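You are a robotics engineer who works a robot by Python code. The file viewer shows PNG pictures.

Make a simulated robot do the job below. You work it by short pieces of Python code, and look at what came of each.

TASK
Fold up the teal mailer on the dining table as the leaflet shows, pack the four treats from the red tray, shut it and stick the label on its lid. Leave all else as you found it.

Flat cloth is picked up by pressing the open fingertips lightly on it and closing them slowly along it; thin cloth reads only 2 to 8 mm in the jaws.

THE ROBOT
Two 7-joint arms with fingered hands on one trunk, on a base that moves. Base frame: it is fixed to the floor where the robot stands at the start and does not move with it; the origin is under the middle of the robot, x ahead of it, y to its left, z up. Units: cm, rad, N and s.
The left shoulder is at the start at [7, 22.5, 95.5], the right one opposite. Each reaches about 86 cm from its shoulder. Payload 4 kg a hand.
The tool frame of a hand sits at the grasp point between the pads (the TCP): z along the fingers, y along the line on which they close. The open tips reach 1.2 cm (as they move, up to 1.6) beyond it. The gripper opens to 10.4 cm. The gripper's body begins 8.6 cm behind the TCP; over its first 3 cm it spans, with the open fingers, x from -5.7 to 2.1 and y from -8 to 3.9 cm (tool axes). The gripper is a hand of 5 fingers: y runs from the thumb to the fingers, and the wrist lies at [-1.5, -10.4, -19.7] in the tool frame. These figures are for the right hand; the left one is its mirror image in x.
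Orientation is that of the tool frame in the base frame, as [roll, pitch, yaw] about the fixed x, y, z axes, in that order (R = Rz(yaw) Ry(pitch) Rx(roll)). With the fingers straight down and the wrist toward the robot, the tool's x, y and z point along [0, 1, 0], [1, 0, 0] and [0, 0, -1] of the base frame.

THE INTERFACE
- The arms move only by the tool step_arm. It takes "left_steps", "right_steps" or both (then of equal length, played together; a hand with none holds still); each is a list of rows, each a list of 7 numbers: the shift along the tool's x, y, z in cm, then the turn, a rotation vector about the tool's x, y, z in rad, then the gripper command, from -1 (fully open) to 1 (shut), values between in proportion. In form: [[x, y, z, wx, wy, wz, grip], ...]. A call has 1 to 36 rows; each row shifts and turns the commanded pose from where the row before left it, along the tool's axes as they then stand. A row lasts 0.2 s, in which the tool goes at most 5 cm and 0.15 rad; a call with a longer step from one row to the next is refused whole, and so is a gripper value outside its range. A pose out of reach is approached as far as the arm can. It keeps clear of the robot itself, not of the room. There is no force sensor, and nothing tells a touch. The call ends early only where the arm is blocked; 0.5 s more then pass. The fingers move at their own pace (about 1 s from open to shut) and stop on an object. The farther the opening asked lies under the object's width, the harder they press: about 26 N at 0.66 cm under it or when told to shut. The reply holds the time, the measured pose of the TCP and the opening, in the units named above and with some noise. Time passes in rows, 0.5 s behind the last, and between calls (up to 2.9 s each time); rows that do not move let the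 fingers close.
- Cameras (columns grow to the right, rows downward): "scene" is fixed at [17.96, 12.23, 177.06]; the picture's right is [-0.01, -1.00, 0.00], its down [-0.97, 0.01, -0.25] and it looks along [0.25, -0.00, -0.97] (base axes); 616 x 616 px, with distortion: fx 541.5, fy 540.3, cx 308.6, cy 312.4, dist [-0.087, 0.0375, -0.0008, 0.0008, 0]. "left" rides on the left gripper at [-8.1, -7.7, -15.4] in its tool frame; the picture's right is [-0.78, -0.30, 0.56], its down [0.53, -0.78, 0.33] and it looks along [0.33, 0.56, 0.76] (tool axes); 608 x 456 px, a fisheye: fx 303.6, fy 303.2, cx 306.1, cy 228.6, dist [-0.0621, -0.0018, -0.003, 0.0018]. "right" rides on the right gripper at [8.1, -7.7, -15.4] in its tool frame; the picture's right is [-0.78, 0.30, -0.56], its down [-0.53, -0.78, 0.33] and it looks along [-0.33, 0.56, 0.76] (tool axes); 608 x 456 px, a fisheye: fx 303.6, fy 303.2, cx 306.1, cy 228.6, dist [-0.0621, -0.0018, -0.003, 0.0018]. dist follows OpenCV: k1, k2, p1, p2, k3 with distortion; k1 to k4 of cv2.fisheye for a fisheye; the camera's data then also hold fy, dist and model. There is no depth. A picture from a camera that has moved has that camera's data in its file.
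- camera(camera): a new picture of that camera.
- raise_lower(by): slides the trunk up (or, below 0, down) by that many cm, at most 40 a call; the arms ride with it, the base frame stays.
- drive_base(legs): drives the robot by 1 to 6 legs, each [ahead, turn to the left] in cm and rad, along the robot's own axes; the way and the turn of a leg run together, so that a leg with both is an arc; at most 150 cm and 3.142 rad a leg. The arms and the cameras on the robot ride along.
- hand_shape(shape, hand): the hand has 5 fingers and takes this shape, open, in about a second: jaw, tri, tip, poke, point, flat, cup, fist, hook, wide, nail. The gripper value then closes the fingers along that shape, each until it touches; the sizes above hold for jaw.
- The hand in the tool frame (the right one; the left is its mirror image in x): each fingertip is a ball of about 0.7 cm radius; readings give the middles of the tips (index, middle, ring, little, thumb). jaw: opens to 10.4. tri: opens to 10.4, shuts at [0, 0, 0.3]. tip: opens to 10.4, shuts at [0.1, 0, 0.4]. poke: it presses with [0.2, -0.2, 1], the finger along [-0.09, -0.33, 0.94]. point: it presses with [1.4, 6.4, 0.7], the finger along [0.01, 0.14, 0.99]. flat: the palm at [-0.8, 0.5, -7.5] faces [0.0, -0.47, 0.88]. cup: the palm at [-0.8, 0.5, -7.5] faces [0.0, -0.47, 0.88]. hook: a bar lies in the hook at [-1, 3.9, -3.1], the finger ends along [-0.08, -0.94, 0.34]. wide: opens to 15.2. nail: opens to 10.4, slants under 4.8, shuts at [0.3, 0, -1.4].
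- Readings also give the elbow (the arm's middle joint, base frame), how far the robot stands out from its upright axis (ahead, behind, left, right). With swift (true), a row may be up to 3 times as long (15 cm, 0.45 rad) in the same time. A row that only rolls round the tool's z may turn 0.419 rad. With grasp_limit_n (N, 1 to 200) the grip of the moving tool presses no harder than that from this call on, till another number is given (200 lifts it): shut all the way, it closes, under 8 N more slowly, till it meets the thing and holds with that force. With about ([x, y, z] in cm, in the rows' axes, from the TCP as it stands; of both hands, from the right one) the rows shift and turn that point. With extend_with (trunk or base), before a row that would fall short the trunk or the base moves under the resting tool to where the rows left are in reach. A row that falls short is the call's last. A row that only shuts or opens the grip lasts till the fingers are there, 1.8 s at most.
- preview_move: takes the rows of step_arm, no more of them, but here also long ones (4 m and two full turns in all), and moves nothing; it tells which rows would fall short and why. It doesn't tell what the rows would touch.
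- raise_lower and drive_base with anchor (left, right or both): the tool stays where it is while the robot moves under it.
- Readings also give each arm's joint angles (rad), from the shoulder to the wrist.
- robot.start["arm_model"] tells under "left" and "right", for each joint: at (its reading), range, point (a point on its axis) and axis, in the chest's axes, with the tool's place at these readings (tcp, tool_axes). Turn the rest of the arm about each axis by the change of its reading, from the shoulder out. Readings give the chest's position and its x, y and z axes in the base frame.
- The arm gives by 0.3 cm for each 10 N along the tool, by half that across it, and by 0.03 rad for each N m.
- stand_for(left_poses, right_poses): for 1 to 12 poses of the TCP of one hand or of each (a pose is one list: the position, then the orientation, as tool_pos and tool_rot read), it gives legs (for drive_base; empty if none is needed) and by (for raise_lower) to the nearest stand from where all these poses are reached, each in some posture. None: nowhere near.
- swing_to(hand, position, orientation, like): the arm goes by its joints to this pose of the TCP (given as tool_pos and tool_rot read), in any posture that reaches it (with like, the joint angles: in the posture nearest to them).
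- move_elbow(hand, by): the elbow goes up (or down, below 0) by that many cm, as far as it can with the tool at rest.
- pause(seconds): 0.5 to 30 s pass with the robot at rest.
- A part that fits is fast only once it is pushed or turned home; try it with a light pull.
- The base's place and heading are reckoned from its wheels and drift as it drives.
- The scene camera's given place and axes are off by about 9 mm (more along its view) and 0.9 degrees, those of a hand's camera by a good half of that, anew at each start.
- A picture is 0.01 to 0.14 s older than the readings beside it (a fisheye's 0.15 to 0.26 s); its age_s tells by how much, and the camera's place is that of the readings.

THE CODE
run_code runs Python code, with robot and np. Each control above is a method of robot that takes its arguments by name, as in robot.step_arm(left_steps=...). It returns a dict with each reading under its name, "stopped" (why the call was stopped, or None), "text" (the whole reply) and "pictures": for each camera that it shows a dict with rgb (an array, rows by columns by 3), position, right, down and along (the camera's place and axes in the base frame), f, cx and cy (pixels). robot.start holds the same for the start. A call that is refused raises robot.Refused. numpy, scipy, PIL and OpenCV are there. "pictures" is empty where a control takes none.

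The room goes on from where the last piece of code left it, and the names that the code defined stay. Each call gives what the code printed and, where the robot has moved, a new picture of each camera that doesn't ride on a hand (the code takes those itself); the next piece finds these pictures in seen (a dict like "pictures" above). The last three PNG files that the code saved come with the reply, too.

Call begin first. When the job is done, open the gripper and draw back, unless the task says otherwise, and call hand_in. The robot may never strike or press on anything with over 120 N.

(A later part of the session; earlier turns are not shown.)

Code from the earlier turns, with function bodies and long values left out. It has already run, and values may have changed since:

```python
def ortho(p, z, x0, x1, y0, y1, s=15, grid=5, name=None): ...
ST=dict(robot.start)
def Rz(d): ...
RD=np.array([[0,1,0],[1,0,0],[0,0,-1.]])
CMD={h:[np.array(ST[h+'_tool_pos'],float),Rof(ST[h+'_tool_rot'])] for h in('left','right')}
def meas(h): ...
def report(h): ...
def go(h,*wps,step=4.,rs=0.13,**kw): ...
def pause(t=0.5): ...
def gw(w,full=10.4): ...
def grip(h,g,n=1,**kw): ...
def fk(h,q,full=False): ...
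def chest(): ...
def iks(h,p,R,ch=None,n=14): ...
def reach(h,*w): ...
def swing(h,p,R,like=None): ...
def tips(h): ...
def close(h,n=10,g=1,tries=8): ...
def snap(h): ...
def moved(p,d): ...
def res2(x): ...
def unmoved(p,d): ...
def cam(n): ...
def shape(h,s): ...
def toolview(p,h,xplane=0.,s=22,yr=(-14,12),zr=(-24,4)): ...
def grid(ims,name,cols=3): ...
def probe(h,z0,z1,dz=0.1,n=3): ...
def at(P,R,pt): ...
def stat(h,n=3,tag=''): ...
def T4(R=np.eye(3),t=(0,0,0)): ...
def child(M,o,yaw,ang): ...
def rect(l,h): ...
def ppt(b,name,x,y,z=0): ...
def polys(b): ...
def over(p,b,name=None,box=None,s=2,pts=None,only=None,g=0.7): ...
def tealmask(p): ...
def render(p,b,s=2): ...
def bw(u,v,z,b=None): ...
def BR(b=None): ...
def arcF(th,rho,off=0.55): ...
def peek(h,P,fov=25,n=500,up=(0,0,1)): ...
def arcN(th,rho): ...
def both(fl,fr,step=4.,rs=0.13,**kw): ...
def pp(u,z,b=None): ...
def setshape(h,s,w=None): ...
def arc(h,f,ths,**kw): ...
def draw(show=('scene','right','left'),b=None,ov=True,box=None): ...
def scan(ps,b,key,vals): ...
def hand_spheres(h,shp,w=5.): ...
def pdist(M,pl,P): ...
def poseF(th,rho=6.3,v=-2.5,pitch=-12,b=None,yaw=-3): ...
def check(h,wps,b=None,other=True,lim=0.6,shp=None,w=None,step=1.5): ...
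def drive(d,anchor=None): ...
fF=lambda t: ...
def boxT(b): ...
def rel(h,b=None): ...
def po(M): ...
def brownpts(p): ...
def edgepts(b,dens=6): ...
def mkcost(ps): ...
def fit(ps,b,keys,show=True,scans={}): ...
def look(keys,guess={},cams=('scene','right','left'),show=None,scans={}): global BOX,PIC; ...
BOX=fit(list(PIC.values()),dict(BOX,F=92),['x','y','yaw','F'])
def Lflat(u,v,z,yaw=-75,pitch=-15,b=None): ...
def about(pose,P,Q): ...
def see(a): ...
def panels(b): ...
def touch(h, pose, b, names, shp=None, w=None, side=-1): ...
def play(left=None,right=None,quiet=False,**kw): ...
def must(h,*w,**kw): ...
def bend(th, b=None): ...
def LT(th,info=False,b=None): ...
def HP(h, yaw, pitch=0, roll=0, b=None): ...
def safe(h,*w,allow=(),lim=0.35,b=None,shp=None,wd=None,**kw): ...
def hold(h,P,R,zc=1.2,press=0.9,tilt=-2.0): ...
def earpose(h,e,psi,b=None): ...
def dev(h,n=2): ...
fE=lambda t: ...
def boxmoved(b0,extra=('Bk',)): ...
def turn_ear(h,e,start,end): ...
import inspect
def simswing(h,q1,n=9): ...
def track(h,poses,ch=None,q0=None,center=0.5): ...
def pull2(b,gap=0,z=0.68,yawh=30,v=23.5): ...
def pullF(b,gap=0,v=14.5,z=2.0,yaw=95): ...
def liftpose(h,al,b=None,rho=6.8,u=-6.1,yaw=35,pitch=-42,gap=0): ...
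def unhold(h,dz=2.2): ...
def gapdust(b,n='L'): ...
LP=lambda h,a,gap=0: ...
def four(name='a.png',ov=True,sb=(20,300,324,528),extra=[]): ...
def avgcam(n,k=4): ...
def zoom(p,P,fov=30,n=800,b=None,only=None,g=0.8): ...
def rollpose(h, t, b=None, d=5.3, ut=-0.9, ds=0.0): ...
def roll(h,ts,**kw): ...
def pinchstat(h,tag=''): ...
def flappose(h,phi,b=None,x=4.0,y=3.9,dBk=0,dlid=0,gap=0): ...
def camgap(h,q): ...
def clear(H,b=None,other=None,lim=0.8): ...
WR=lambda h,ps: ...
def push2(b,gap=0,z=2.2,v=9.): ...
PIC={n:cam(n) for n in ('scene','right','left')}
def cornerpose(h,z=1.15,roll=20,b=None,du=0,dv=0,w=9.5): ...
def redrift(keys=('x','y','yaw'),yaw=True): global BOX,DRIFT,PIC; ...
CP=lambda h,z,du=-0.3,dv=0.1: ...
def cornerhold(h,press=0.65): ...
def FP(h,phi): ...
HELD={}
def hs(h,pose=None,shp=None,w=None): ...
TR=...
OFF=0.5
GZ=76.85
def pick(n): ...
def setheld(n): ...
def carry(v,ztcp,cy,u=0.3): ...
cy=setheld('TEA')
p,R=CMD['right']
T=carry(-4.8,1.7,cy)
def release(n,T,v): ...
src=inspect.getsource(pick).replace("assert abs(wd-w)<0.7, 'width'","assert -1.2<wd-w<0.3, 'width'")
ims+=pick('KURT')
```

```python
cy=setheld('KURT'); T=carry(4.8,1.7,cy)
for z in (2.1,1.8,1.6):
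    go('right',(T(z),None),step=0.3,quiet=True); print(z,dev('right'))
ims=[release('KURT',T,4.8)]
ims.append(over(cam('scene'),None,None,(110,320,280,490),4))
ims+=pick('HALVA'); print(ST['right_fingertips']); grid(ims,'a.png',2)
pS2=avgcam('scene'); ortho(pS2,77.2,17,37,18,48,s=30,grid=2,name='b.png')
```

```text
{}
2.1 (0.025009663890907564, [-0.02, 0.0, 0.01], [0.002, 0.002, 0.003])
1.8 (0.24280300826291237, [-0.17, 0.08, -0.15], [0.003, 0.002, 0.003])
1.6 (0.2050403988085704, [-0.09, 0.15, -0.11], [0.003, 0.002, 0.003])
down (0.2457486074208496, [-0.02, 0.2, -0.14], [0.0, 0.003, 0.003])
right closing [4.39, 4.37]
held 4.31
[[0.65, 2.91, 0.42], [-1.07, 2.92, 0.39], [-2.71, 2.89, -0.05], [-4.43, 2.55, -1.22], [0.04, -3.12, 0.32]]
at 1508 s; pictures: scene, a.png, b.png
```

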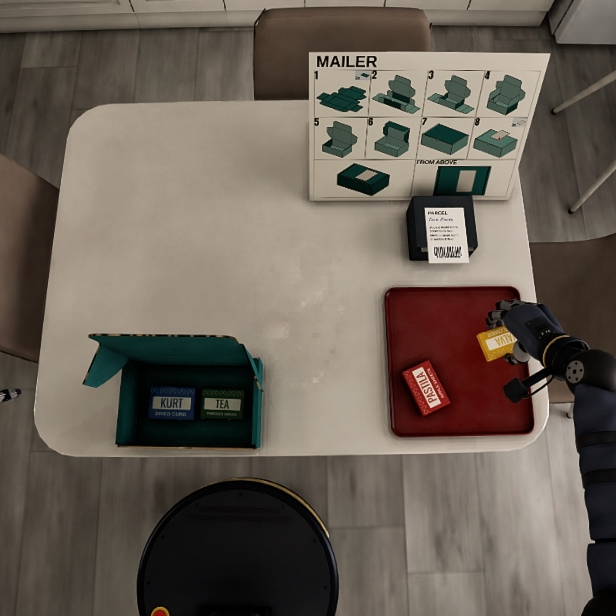

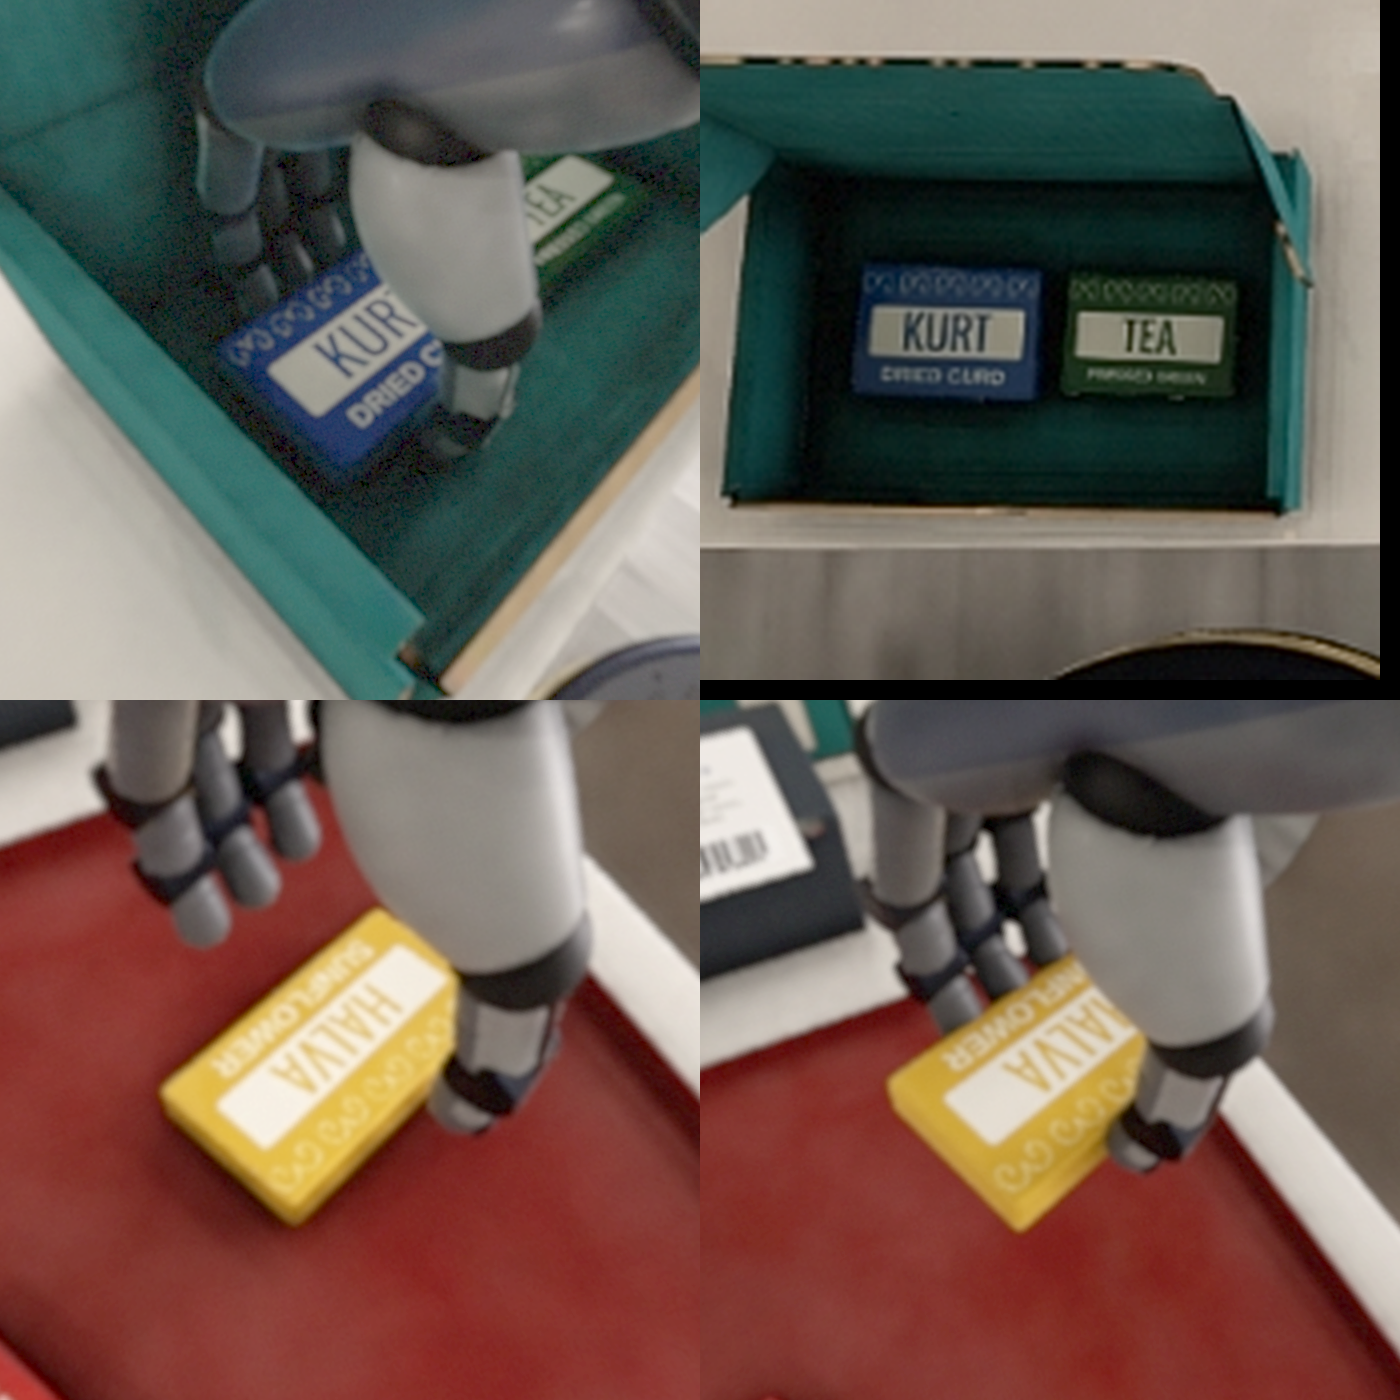

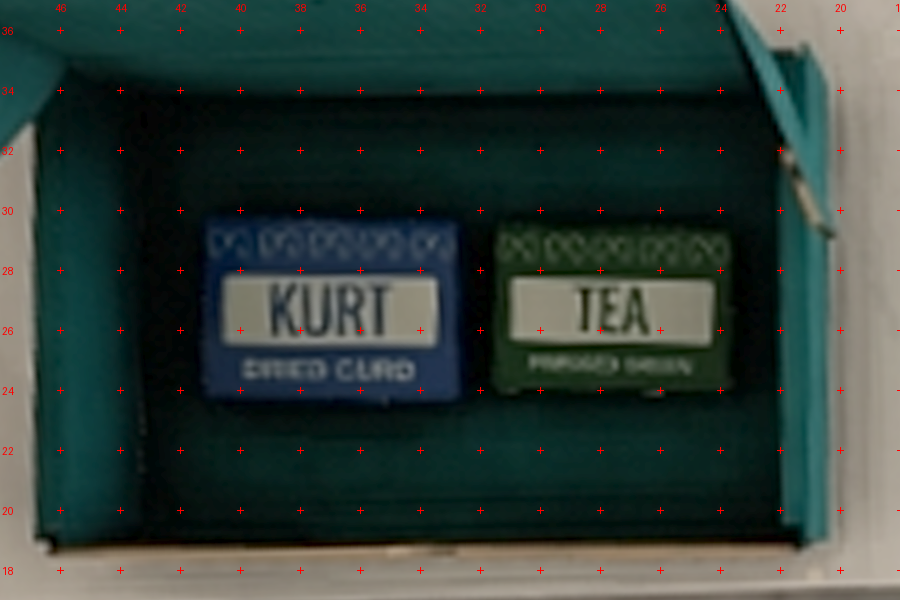

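```python
def setdown(T,z0,z1):
    ds=[]
    for z in np.arange(z0,z1-1e-6,-0.2):
        go('right',(T(z),None),step=0.3,quiet=True); d=dev('right',3)[1][2]; ds.append(d); print('%.1f %.2f'%(z,d),end=' | ')
        if len(ds)>2 and d>np.median(ds[:-1])+0.17: break
    print(); return z
cy=setheld('HALVA'); T=carry(-4.5,3.8,cy,u=0.3)
z=setdown(T,4.4,3.0)
im0=zoom(cam('right'),meas('right')[0],60,700,g=0.55)
ims=[im0,release('HALVA',T,-4.5)]
ims.append(over(cam('scene'),None,None,(110,320,280,490),4)); grid(ims,'a.png',2)
x,y,yaw,w,L=TR['PASTILA']
for yw in (yaw,yaw+180):
    R=Rz(yw)@RD; P=np.array([x,y,GZ]); print(yw,reach('right',(P+[0,0,10],R),(P,R)),check('right',[(P+[0,0,10],R),(P+[0,0,4],R)]),track('right',[(P+[0,0,10],Rz(yw/2)@RD),(P+[0,0,10],R),(P,R)])[-1])
```

```text
{}
4.4 -0.04 | 4.2 0.05 | 4.0 -0.01 | 3.8 -0.08 | 3.6 -0.13 | 3.4 -0.02 | 3.2 -0.10 | 3.0 -0.03 | 
-64.7 (True, 'every row is in reach') {} (array([ 0.33,  0.92, -0.83,  1.76,  0.24, -1.52,  1.88]), np.float64(5.230376048544432e-14), 0.48741790347478875, array([ -0.17, -18.41, 104.74]))
115.3 (True, 'every row is in reach') {} (array([ 0.73,  0.88, -1.  ,  0.97,  1.79, -1.51, -2.13]), np.float64(3.7479158383202547e-14), 0.49607731178723946, array([  7.45, -17.46, 108.56]))
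at 1537 s; pictures: scene, a.png
```

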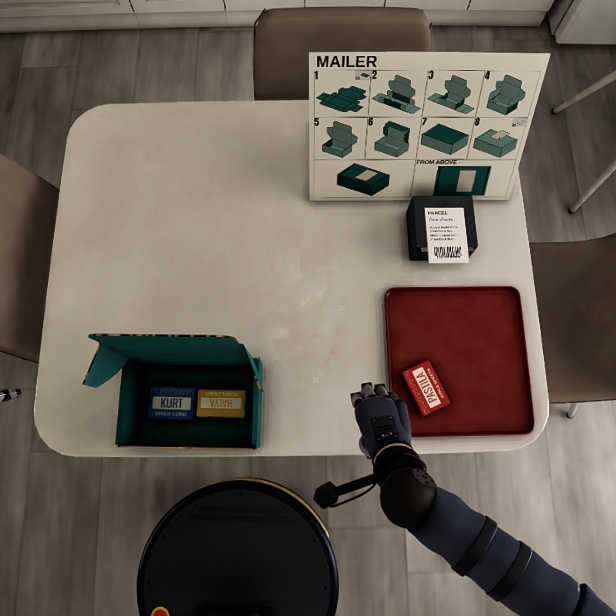

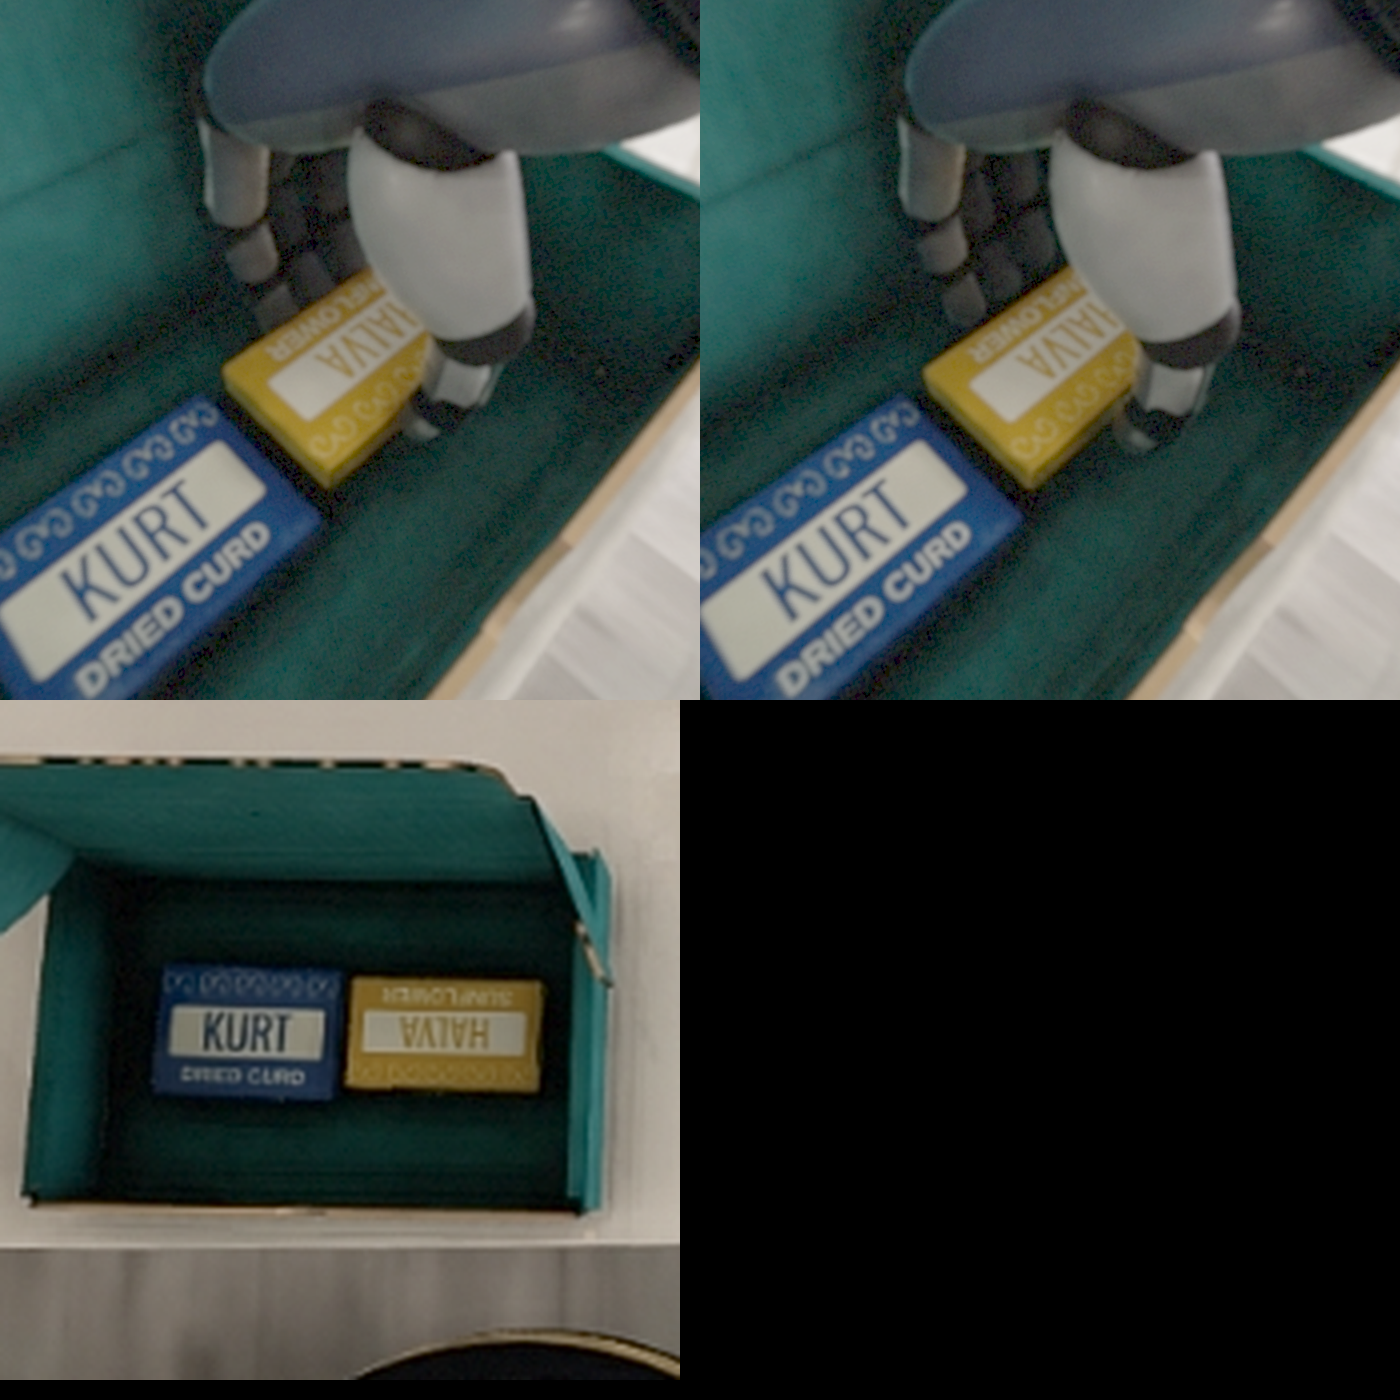

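```python
ims=pick('PASTILA'); print(ST['right_fingertips'])
cy=setheld('PASTILA'); T=carry(4.9,3.9,cy,u=0.3)
z=setdown(T,4.4,3.4)
ims.append(zoom(cam('right'),meas('right')[0],60,700,g=0.55)); grid(ims,'a.png',2)
```

```text
down (0.1508345040459387, [-0.14, -0.01, -0.05], [-0.004, -0.001, 0.002])
right closing [5.36, 5.2, 5.2]
held 5.15
[[0.57, 3.27, 0.32], [-1.06, 3.31, 0.33], [-2.81, 3.04, 0.06], [-4.09, 4.35, -1.31], [-0.01, -3.6, 0.29]]
{}
4.4 -0.01 | 4.2 0.03 | 4.0 0.03 | 3.8 -0.07 | 3.6 -0.08 | 3.4 0.02 |
at 1568 s; pictures: scene, a.png
```

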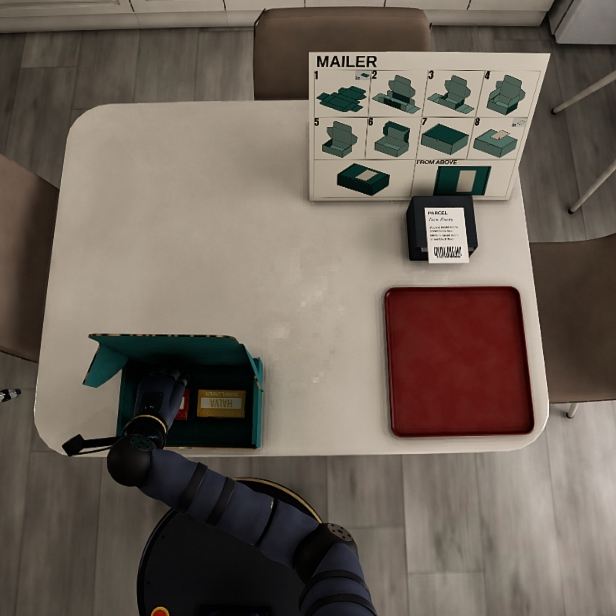

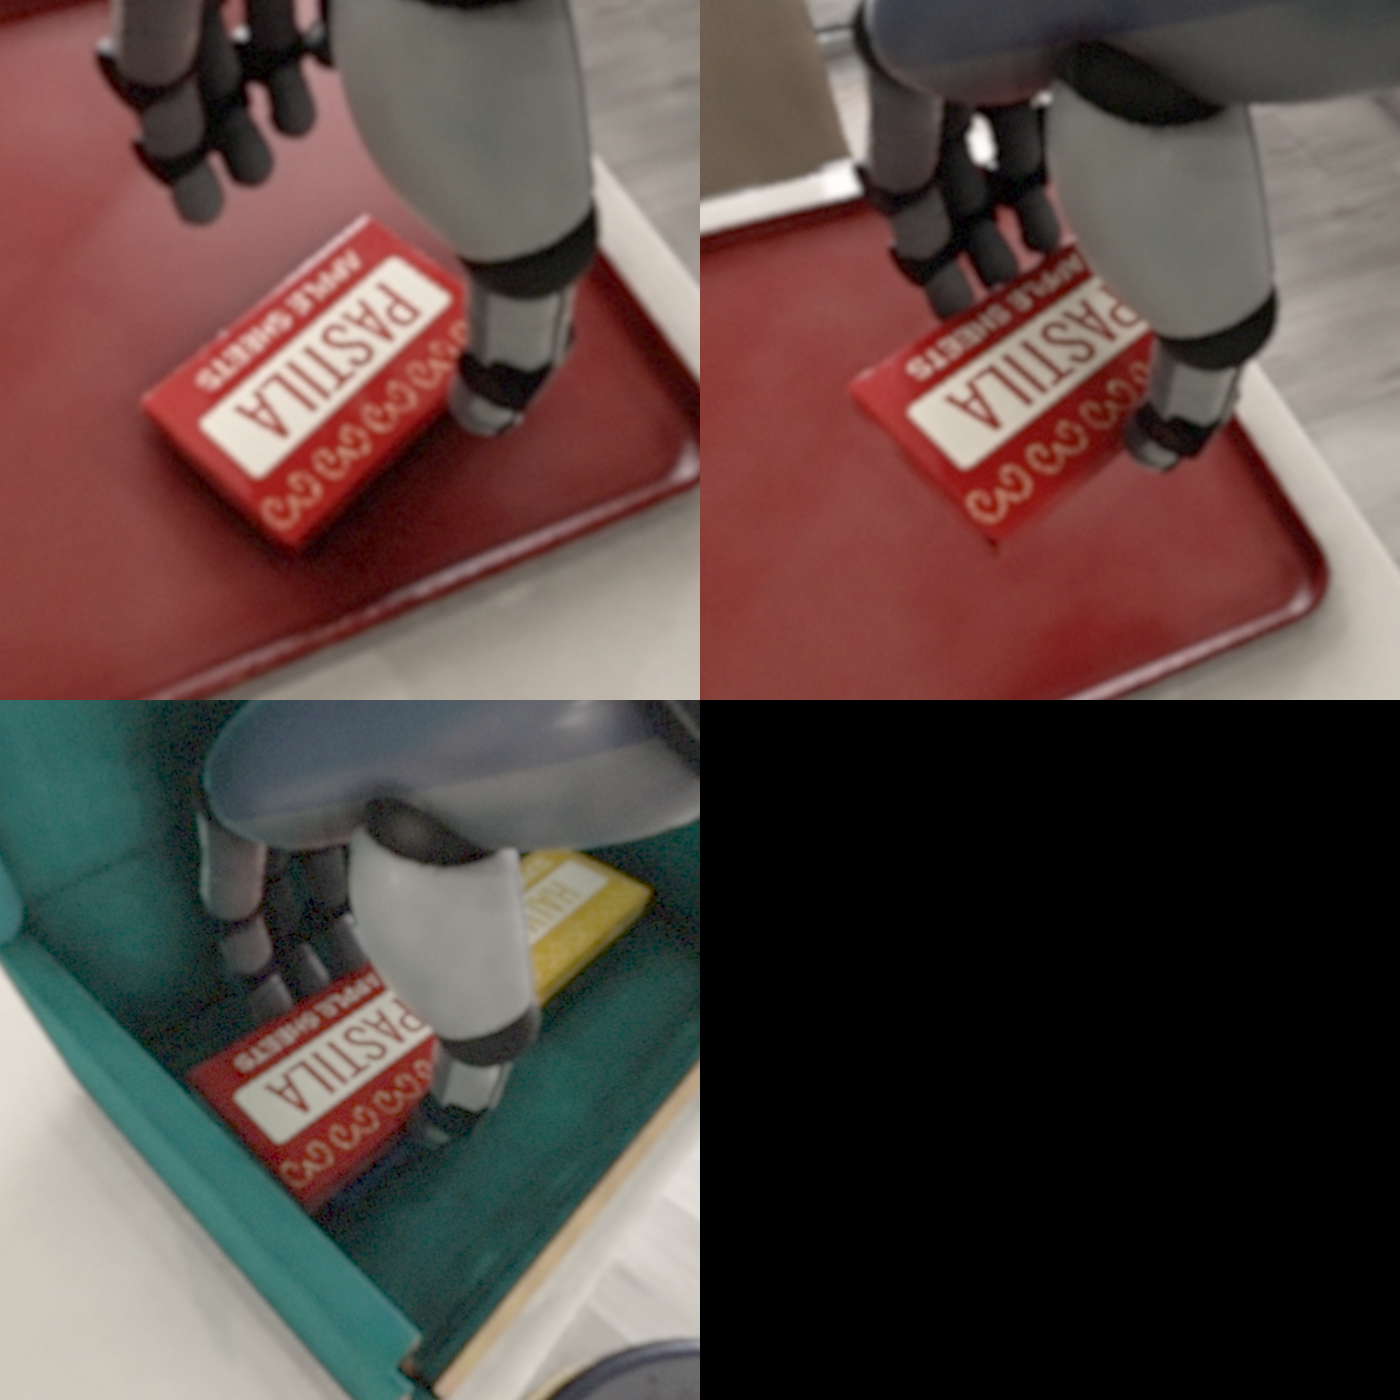

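```python
go('right',(T(3.25),None),step=0.2,quiet=True); print(dev('right',3))
ims=[release('PASTILA',T,4.9)]
look(['x','y','yaw','Bk','lid','dL','dR'])
pS2=avgcam('scene'); ims.append(ortho(pS2,78.5,16,38,21,44,s=30,grid=2)); ims+=[zoom(PIC['left'],bw(0,0,3),35,700,g=0.55),zoom(PIC['right'],bw(0,0,3),45,700,g=0.55)]; grid(ims,'a.png',2)
```

```text
(0.3526336772102901, [-0.2, 0.25, 0.16], [-0.006, -0.001, 0.001])
{'x': 26.63, 'y': 32.65, 'yaw': 0.57, 'Bk': 90.49, 'lid': 1.91, 'dL': 63.62, 'dR': 67.69} 4883
at 1577 s; pictures: scene, a.png
```

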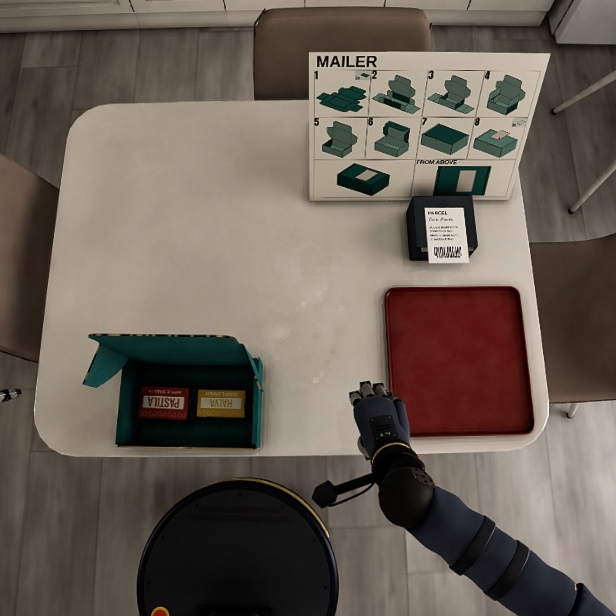

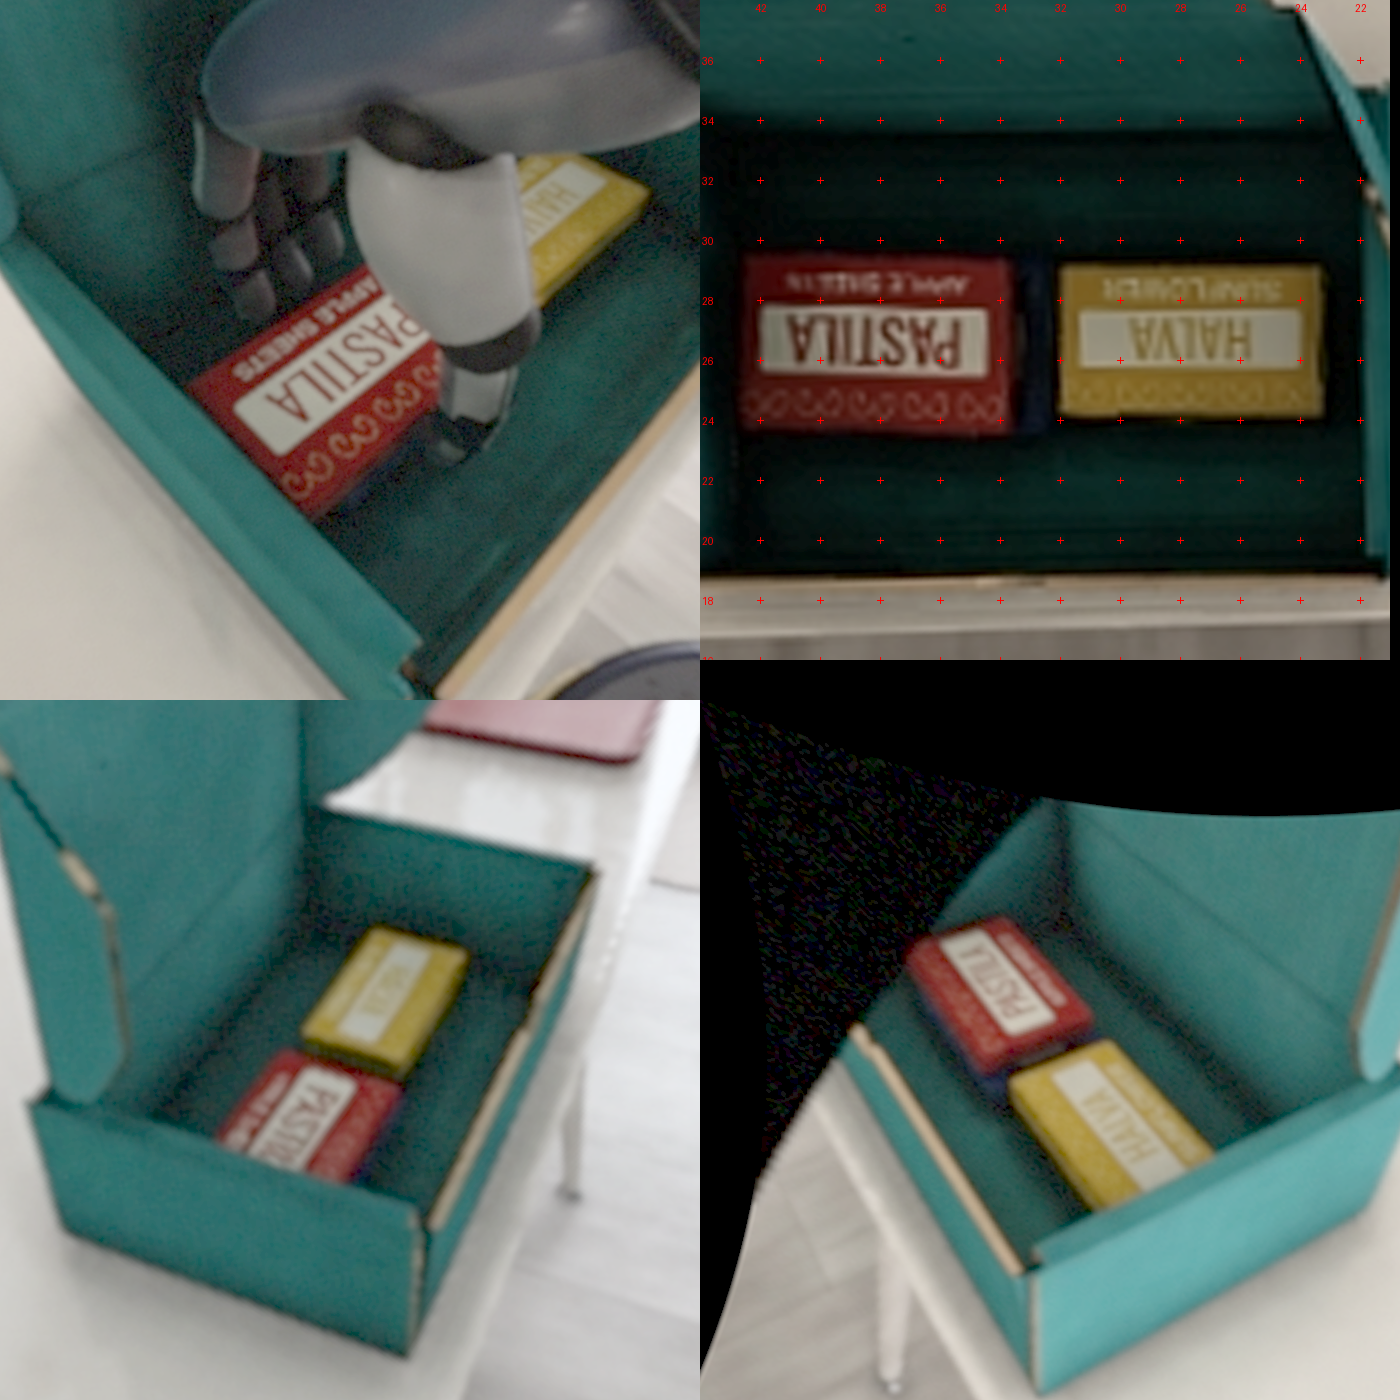

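```python
T=carry(4.9,3.4,cy,u=0.3); go('right',(T(3.4),None),step=0.5,quiet=True)
wd=close('right',12); assert 4.6<wd<6
go('right',(T(3.9),None),(T(3.9)+BR()@[0,-1.05,0],None),(T(3.3)+BR()@[0,-1.05,0],None),step=0.3,quiet=True)
T0=T; T=lambda z,du=0: T0(z,du)+BR()@[0,-1.05,0]
ims=[release('PASTILA',T,3.9)]
look(['x','y','yaw','Bk','lid','dL','dR'])
pS2=avgcam('scene'); ims.append(ortho(pS2,78.5,16,38,21,44,s=30,grid=2)); grid(ims,'a.png',2)
```

```text
{'dR:ring': 0.7, 'dR:little': 0.5, 'lid:mid': 1.0, 'lid:index': 1.0, 'lid:little': 0.9, 'lid:ring': 1.0}
Traceback (most recent call last):
  File "code174", line 1, in <module>
    T=carry(4.9,3.4,cy,u=0.3); go('right',(T(3.4),None),step=0.5,quiet=True)
  File "code168", line 8, in carry
    safe('right',*w,step=2.5,rs=0.1,quiet=True,lim=0.5); return T
    ~~~~^^^^^^^^^^^^^^^^^^^^^^^^^^^^^^^^^^^^^^^^^^^^^^^
  File "code82", line 4, in safe
    if c_: raise RuntimeError('clearance %s'%c_)
           ^^^^^^^^^^^^^^^^^^^^^^^^^^^^^^^^^^^^^
RuntimeError: clearance {'dR:little': 0.5}
at 1577 s; pictures: none, as the robot has not moved
```

```python
R=HP('right',0); v=4.9; T0=lambda z,du=0: bw(0.3-cy+du,v+OFF,z)
route=[(bw(-7,-20,12),HP('right',12)),(bw(-7,-7,11),HP('right',8)),(bw(-3,2.5,10.6),R),(T0(9,-0.5),R)]
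safe('right',*route,(T0(5),R),step=2.5,rs=0.1,quiet=True,lim=0.5); go('right',(T0(3.4),None),step=0.5,quiet=True)
wd=close('right',12); assert 4.6<wd<6
T=lambda z,du=0: T0(z,du)+BR()@[0,-1.05,0]
go('right',(T0(3.9),None),(T(3.9),None),(T(3.3),None),step=0.3,quiet=True)
grip('right',gw(6.7),n=3,quiet=True); pause(0.8)
safe('right',(T(9,-0.4),R),*route[2::-1],(bw(-4,-28,14),HP('right',20)),step=2.5,rs=0.1,quiet=True,lim=0.4)
look(['x','y','yaw','Bk','lid','dL','dR'])
pS2=avgcam('scene'); ortho(pS2,78.5,16,38,20,46,s=30,grid=2,name='a.png')
```

```text
right closing [5.3, 5.13, 5.12]
{'x': 26.68, 'y': 32.57, 'yaw': 0.98, 'Bk': 90.5, 'lid': 1.83, 'dL': 62.21, 'dR': 58.62} 5142
at 1594 s; pictures: scene, a.png
```

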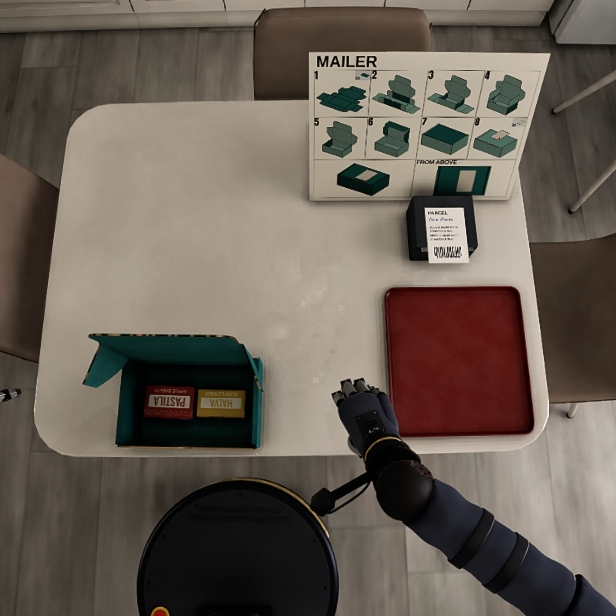

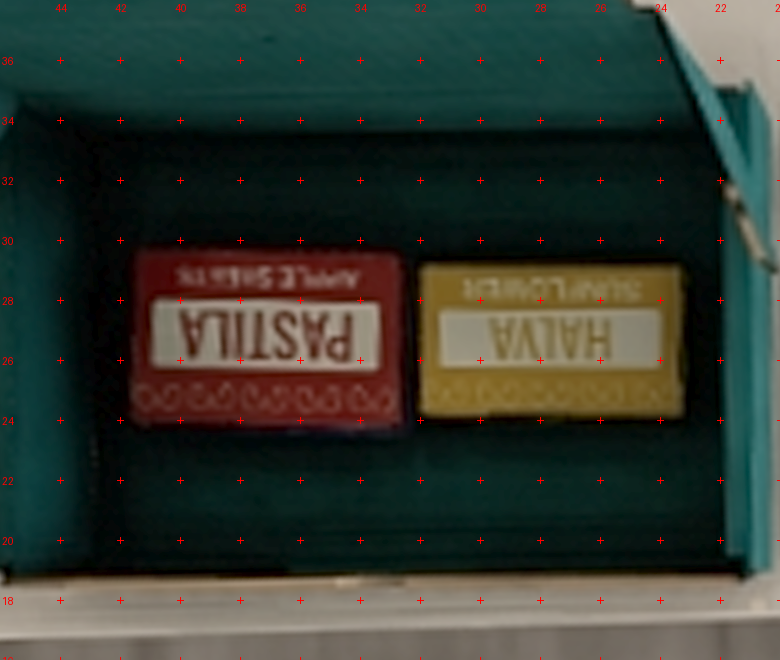

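```python
BOX.update(x=26.62,y=32.7,yaw=0.55,dL=63.5,dR=67,Bk=90,lid=2.3,tuck=1)
Be=dict(BOX)
def tuckpose(t,back=0,d=3.6):
    b=dict(Be,tuck=t,lid=Be['lid']+np.interp(t,[0,25,100],[0,0,-5])); lead=np.interp(t,[0,20,60,100],[12,20,6,-12])
    R=HP('right',0,-(b['Bk']+b['lid']-90+t+lead),0,b); P=ppt(b,'tuck',d,0.7,0)
    return (at(P,R,[0,0,0.33+back]),R),b
for t in (1,20,45,70,100):
    ps,b=tuckpose(t); print(t,ps[0],WR('right',ps),clear(hs('right',ps,'jaw',0.2),b,None,0.5))
c0,C0=chest()
for dx in (0,-8,-16):
  for dz in (0,-6,-12):
    ch=(c0+[dx,0,dz],C0)
    r=track('right',[tuckpose(1,6)[0]]+[tuckpose(t)[0] for t in (1,30,60,80,100)]+[tuckpose(100,6)[0]],ch)
    print('dx %d dz %d e%.2f m%.2f q4 %s q5 %s q6 %s'%(dx,dz,max(x[1] for x in r),min(x[2] for x in r),np.round([x[0][3] for x in r],1),np.round([x[0][4] for x in r],1),np.round([x[0][5] for x in r],1)),r[-1][3])
```

```text
1 [ 33.4   33.47 101.75] [ 18.07  31.82 117.9 ] {'tuck:thumb': 0.0, 'tuck:little': -0.3, 'tuck:mid': 0.1, 'tuck:ring': -0.0, 'tuck:index': 0.1}
20 [ 32.11  33.45 101.41] [ 11.17  31.75 108.98] {'tuck:thumb': 0.0, 'tuck:little': -0.6, 'tuck:mid': -0.0, 'tuck:ring': -0.2, 'tuck:index': -0.0}
45 [ 31.18  33.44 100.53] [  9.    31.73 102.45] {'tuck:thumb': 0.0, 'tuck:little': -0.2, 'tuck:mid': 0.1, 'tuck:ring': -0.0, 'tuck:index': 0.1}
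70 [30.8  33.44 99.23] [ 8.79 31.73 95.89] {'tuck:thumb': 0.1, 'tuck:little': 0.0, 'tuck:mid': 0.1, 'tuck:ring': 0.1, 'tuck:index': 0.1}
100 [31.09 33.44 97.4 ] [10.62 31.75 88.65] {'tuck:thumb': 0.0, 'tuck:little': 0.4, 'tuck:mid': 0.0, 'tuck:ring': 0.1, 'tuck:index': 0.0}
dx 0 dz 0 e0.00 m0.28 q4 [2.1 2.  2.1 1.9 1.8 1.6 1.7] q5 [ 0.7  0.6 -1.  -1.5 -1.7 -1.9 -2. ] q6 [-1.7 -1.7 -1.3 -1.1 -1.2 -1.3 -1.4] [-3.17  1.79 92.32]
dx 0 dz -6 e0.00 m0.33 q4 [2.1 2.1 2.2 2.1 1.9 1.8 1.9] q5 [ 1.   0.8 -1.  -1.4 -1.6 -1.8 -1.9] q6 [-1.6 -1.6 -1.4 -1.1 -1.1 -1.3 -1.3] [-2.82  1.65 86.4 ]
dx 0 dz -12 e4.91 m0.00 q4 [2.  2.1 2.2 2.2 2.1 1.9 2.1] q5 [ 1.2  1.   0.1 -1.3 -1.5 -1.7 -1.8] q6 [-1.5 -1.6 -2.  -1.2 -1.1 -1.2 -1.2] [-2.14  2.65 80.37]
dx -8 dz 0 e0.00 m0.37 q4 [1.9 1.8 1.9 1.8 1.6 1.4 1.6] q5 [ 0.6  0.5 -0.8 -1.4 -1.6 -1.8 -1.8] q6 [-1.6 -1.5 -1.3 -1.1 -1.2 -1.3 -1.3] [-6.08  2.85 93.4 ]
dx -8 dz -6 e0.00 m0.47 q4 [1.9 1.8 2.  1.9 1.8 1.6 1.8] q5 [ 0.9  0.7 -0.7 -1.2 -1.5 -1.7 -1.8] q6 [-1.5 -1.5 -1.4 -1.1 -1.1 -1.2 -1.2] [-5.7   2.43 87.59]
dx -8 dz -12 e0.00 m0.36 q4 [1.8 1.8 2.1 2.  1.9 1.8 1.9] q5 [ 1.   0.9 -0.5 -1.1 -1.4 -1.6 -1.7] q6 [-1.5 -1.5 -1.6 -1.2 -1.1 -1.1 -1.2] [-4.85  3.01 81.81]
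dx -16 dz 0 e0.00 m0.48 q4 [1.6 1.5 1.7 1.5 1.4 1.1 1.4] q5 [ 0.5  0.4 -0.7 -1.2 -1.5 -1.7 -1.7] q6 [-1.5 -1.4 -1.2 -1.1 -1.1 -1.3 -1.3] [-8.88  4.44 95.44]
dx -16 dz -6 e0.00 m0.52 q4 [1.6 1.5 1.8 1.7 1.5 1.4 1.6] q5 [ 0.7  0.6 -0.5 -1.1 -1.4 -1.6 -1.7] q6 [-1.5 -1.4 -1.3 -1.1 -1.1 -1.2 -1.2] [-8.45  3.52 89.78]
dx -16 dz -12 e0.00 m0.53 q4 [1.5 1.5 1.8 1.8 1.7 1.5 1.7] q5 [ 0.9  0.8 -0.3 -0.9 -1.3 -1.5 -1.6] q6 [-1.5 -1.4 -1.5 -1.2 -1.1 -1.1 -1.1] [-7.54  3.51 84.3 ]
at 1594 s; pictures: none, as the robot has not moved
```

```python
import inspect
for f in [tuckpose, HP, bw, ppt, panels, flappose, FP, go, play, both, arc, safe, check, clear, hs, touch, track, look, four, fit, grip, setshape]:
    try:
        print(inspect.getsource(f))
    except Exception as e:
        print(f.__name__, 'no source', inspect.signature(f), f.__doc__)
print(BOX)
report()
```

```text
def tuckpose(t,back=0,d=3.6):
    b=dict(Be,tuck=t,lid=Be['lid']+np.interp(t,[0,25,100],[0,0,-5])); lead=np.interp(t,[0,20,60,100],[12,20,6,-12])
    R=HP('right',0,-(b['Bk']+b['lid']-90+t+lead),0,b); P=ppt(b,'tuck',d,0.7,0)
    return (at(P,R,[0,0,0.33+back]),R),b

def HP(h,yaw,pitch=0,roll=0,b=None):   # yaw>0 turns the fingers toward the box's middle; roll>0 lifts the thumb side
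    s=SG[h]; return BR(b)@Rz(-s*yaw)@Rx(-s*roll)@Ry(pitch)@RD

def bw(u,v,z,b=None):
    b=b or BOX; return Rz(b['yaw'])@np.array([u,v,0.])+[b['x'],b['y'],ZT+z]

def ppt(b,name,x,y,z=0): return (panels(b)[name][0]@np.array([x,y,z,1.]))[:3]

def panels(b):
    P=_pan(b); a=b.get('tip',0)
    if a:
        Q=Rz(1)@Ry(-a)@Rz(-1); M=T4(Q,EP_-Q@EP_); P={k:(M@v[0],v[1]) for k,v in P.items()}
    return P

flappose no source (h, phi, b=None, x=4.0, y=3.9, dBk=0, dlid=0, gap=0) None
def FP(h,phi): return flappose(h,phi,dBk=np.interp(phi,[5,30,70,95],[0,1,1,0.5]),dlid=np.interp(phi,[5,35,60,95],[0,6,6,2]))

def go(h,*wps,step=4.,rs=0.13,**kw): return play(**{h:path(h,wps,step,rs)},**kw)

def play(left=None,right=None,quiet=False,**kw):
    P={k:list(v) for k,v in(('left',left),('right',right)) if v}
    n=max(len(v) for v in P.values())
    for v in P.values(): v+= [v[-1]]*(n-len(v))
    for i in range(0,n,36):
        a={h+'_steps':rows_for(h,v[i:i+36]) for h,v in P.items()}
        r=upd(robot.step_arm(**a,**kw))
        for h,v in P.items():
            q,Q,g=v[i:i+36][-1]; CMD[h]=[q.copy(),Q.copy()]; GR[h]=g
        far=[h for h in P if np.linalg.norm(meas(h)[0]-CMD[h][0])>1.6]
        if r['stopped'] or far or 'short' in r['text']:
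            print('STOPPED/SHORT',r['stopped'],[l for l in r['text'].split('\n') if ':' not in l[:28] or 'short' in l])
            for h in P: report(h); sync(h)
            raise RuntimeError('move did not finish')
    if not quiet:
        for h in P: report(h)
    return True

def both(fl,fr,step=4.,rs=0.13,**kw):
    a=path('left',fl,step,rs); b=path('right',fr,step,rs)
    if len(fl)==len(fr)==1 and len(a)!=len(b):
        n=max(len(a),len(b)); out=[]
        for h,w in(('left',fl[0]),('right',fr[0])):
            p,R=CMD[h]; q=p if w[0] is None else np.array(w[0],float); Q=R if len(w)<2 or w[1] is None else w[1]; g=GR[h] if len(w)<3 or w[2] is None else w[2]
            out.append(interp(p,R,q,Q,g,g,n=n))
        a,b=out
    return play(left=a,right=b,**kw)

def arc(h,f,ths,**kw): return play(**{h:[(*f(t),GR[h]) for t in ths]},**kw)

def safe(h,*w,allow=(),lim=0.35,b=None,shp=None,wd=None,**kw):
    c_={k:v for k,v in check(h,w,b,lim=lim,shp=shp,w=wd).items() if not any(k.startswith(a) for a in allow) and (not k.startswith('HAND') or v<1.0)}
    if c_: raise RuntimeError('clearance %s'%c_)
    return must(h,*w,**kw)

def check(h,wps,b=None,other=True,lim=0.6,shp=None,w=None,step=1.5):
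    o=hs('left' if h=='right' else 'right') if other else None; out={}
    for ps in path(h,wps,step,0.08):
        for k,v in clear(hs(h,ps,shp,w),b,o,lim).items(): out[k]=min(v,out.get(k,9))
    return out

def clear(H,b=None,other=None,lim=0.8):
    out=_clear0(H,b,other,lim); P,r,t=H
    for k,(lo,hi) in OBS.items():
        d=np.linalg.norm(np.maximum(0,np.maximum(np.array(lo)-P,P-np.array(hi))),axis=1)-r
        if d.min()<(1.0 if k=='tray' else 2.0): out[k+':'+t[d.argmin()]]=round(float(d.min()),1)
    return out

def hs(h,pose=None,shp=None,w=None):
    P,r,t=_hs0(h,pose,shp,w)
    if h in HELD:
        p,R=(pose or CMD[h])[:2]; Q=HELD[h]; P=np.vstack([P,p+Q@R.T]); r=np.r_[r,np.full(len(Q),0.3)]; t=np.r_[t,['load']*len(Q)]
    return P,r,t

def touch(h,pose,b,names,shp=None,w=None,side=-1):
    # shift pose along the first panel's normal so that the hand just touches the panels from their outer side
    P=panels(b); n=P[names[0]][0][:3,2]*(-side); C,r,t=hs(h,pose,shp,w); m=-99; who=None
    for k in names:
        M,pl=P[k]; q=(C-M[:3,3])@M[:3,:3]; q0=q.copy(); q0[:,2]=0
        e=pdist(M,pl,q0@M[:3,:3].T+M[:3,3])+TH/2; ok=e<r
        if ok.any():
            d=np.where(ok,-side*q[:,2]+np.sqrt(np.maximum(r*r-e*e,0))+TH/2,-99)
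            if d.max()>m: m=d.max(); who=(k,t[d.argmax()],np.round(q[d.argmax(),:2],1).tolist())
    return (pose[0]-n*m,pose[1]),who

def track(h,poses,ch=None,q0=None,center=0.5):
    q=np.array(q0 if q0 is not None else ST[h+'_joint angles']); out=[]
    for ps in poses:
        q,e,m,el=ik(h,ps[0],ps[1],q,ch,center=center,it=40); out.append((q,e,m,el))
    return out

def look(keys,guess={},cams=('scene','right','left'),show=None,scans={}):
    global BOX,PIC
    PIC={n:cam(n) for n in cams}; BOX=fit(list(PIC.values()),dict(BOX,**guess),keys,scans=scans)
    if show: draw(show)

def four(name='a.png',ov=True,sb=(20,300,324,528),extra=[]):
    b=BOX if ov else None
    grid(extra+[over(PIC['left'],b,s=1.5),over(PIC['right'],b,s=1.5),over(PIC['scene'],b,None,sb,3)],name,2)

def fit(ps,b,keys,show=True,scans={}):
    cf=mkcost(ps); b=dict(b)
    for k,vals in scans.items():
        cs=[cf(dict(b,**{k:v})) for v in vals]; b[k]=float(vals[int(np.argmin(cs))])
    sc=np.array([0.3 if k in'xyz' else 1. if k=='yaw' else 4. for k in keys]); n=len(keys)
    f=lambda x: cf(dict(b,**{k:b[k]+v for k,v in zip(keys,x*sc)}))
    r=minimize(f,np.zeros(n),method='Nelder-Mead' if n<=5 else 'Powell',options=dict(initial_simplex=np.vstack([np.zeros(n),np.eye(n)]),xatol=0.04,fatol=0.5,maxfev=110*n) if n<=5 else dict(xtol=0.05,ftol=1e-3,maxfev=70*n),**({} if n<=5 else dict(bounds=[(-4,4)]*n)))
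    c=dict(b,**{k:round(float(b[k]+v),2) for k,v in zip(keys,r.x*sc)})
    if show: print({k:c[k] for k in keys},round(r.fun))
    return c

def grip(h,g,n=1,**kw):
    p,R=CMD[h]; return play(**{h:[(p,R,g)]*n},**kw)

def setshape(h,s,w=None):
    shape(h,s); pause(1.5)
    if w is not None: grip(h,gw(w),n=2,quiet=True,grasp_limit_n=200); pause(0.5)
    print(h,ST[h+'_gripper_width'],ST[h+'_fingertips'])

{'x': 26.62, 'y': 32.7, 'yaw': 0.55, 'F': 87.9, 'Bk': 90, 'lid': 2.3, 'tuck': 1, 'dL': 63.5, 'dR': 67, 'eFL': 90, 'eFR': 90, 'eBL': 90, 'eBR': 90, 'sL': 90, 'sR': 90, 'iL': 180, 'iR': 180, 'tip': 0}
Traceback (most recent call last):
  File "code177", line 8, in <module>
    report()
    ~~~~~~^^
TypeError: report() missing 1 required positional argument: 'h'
at 1594 s; pictures: none, as the robot has not moved
```

```python
PIC={n:cam(n) for n in ('scene','right','left')}
four('a.png')
four('b.png',ov=False)
```

```text
at 1594 s; pictures: a.png, b.png
```

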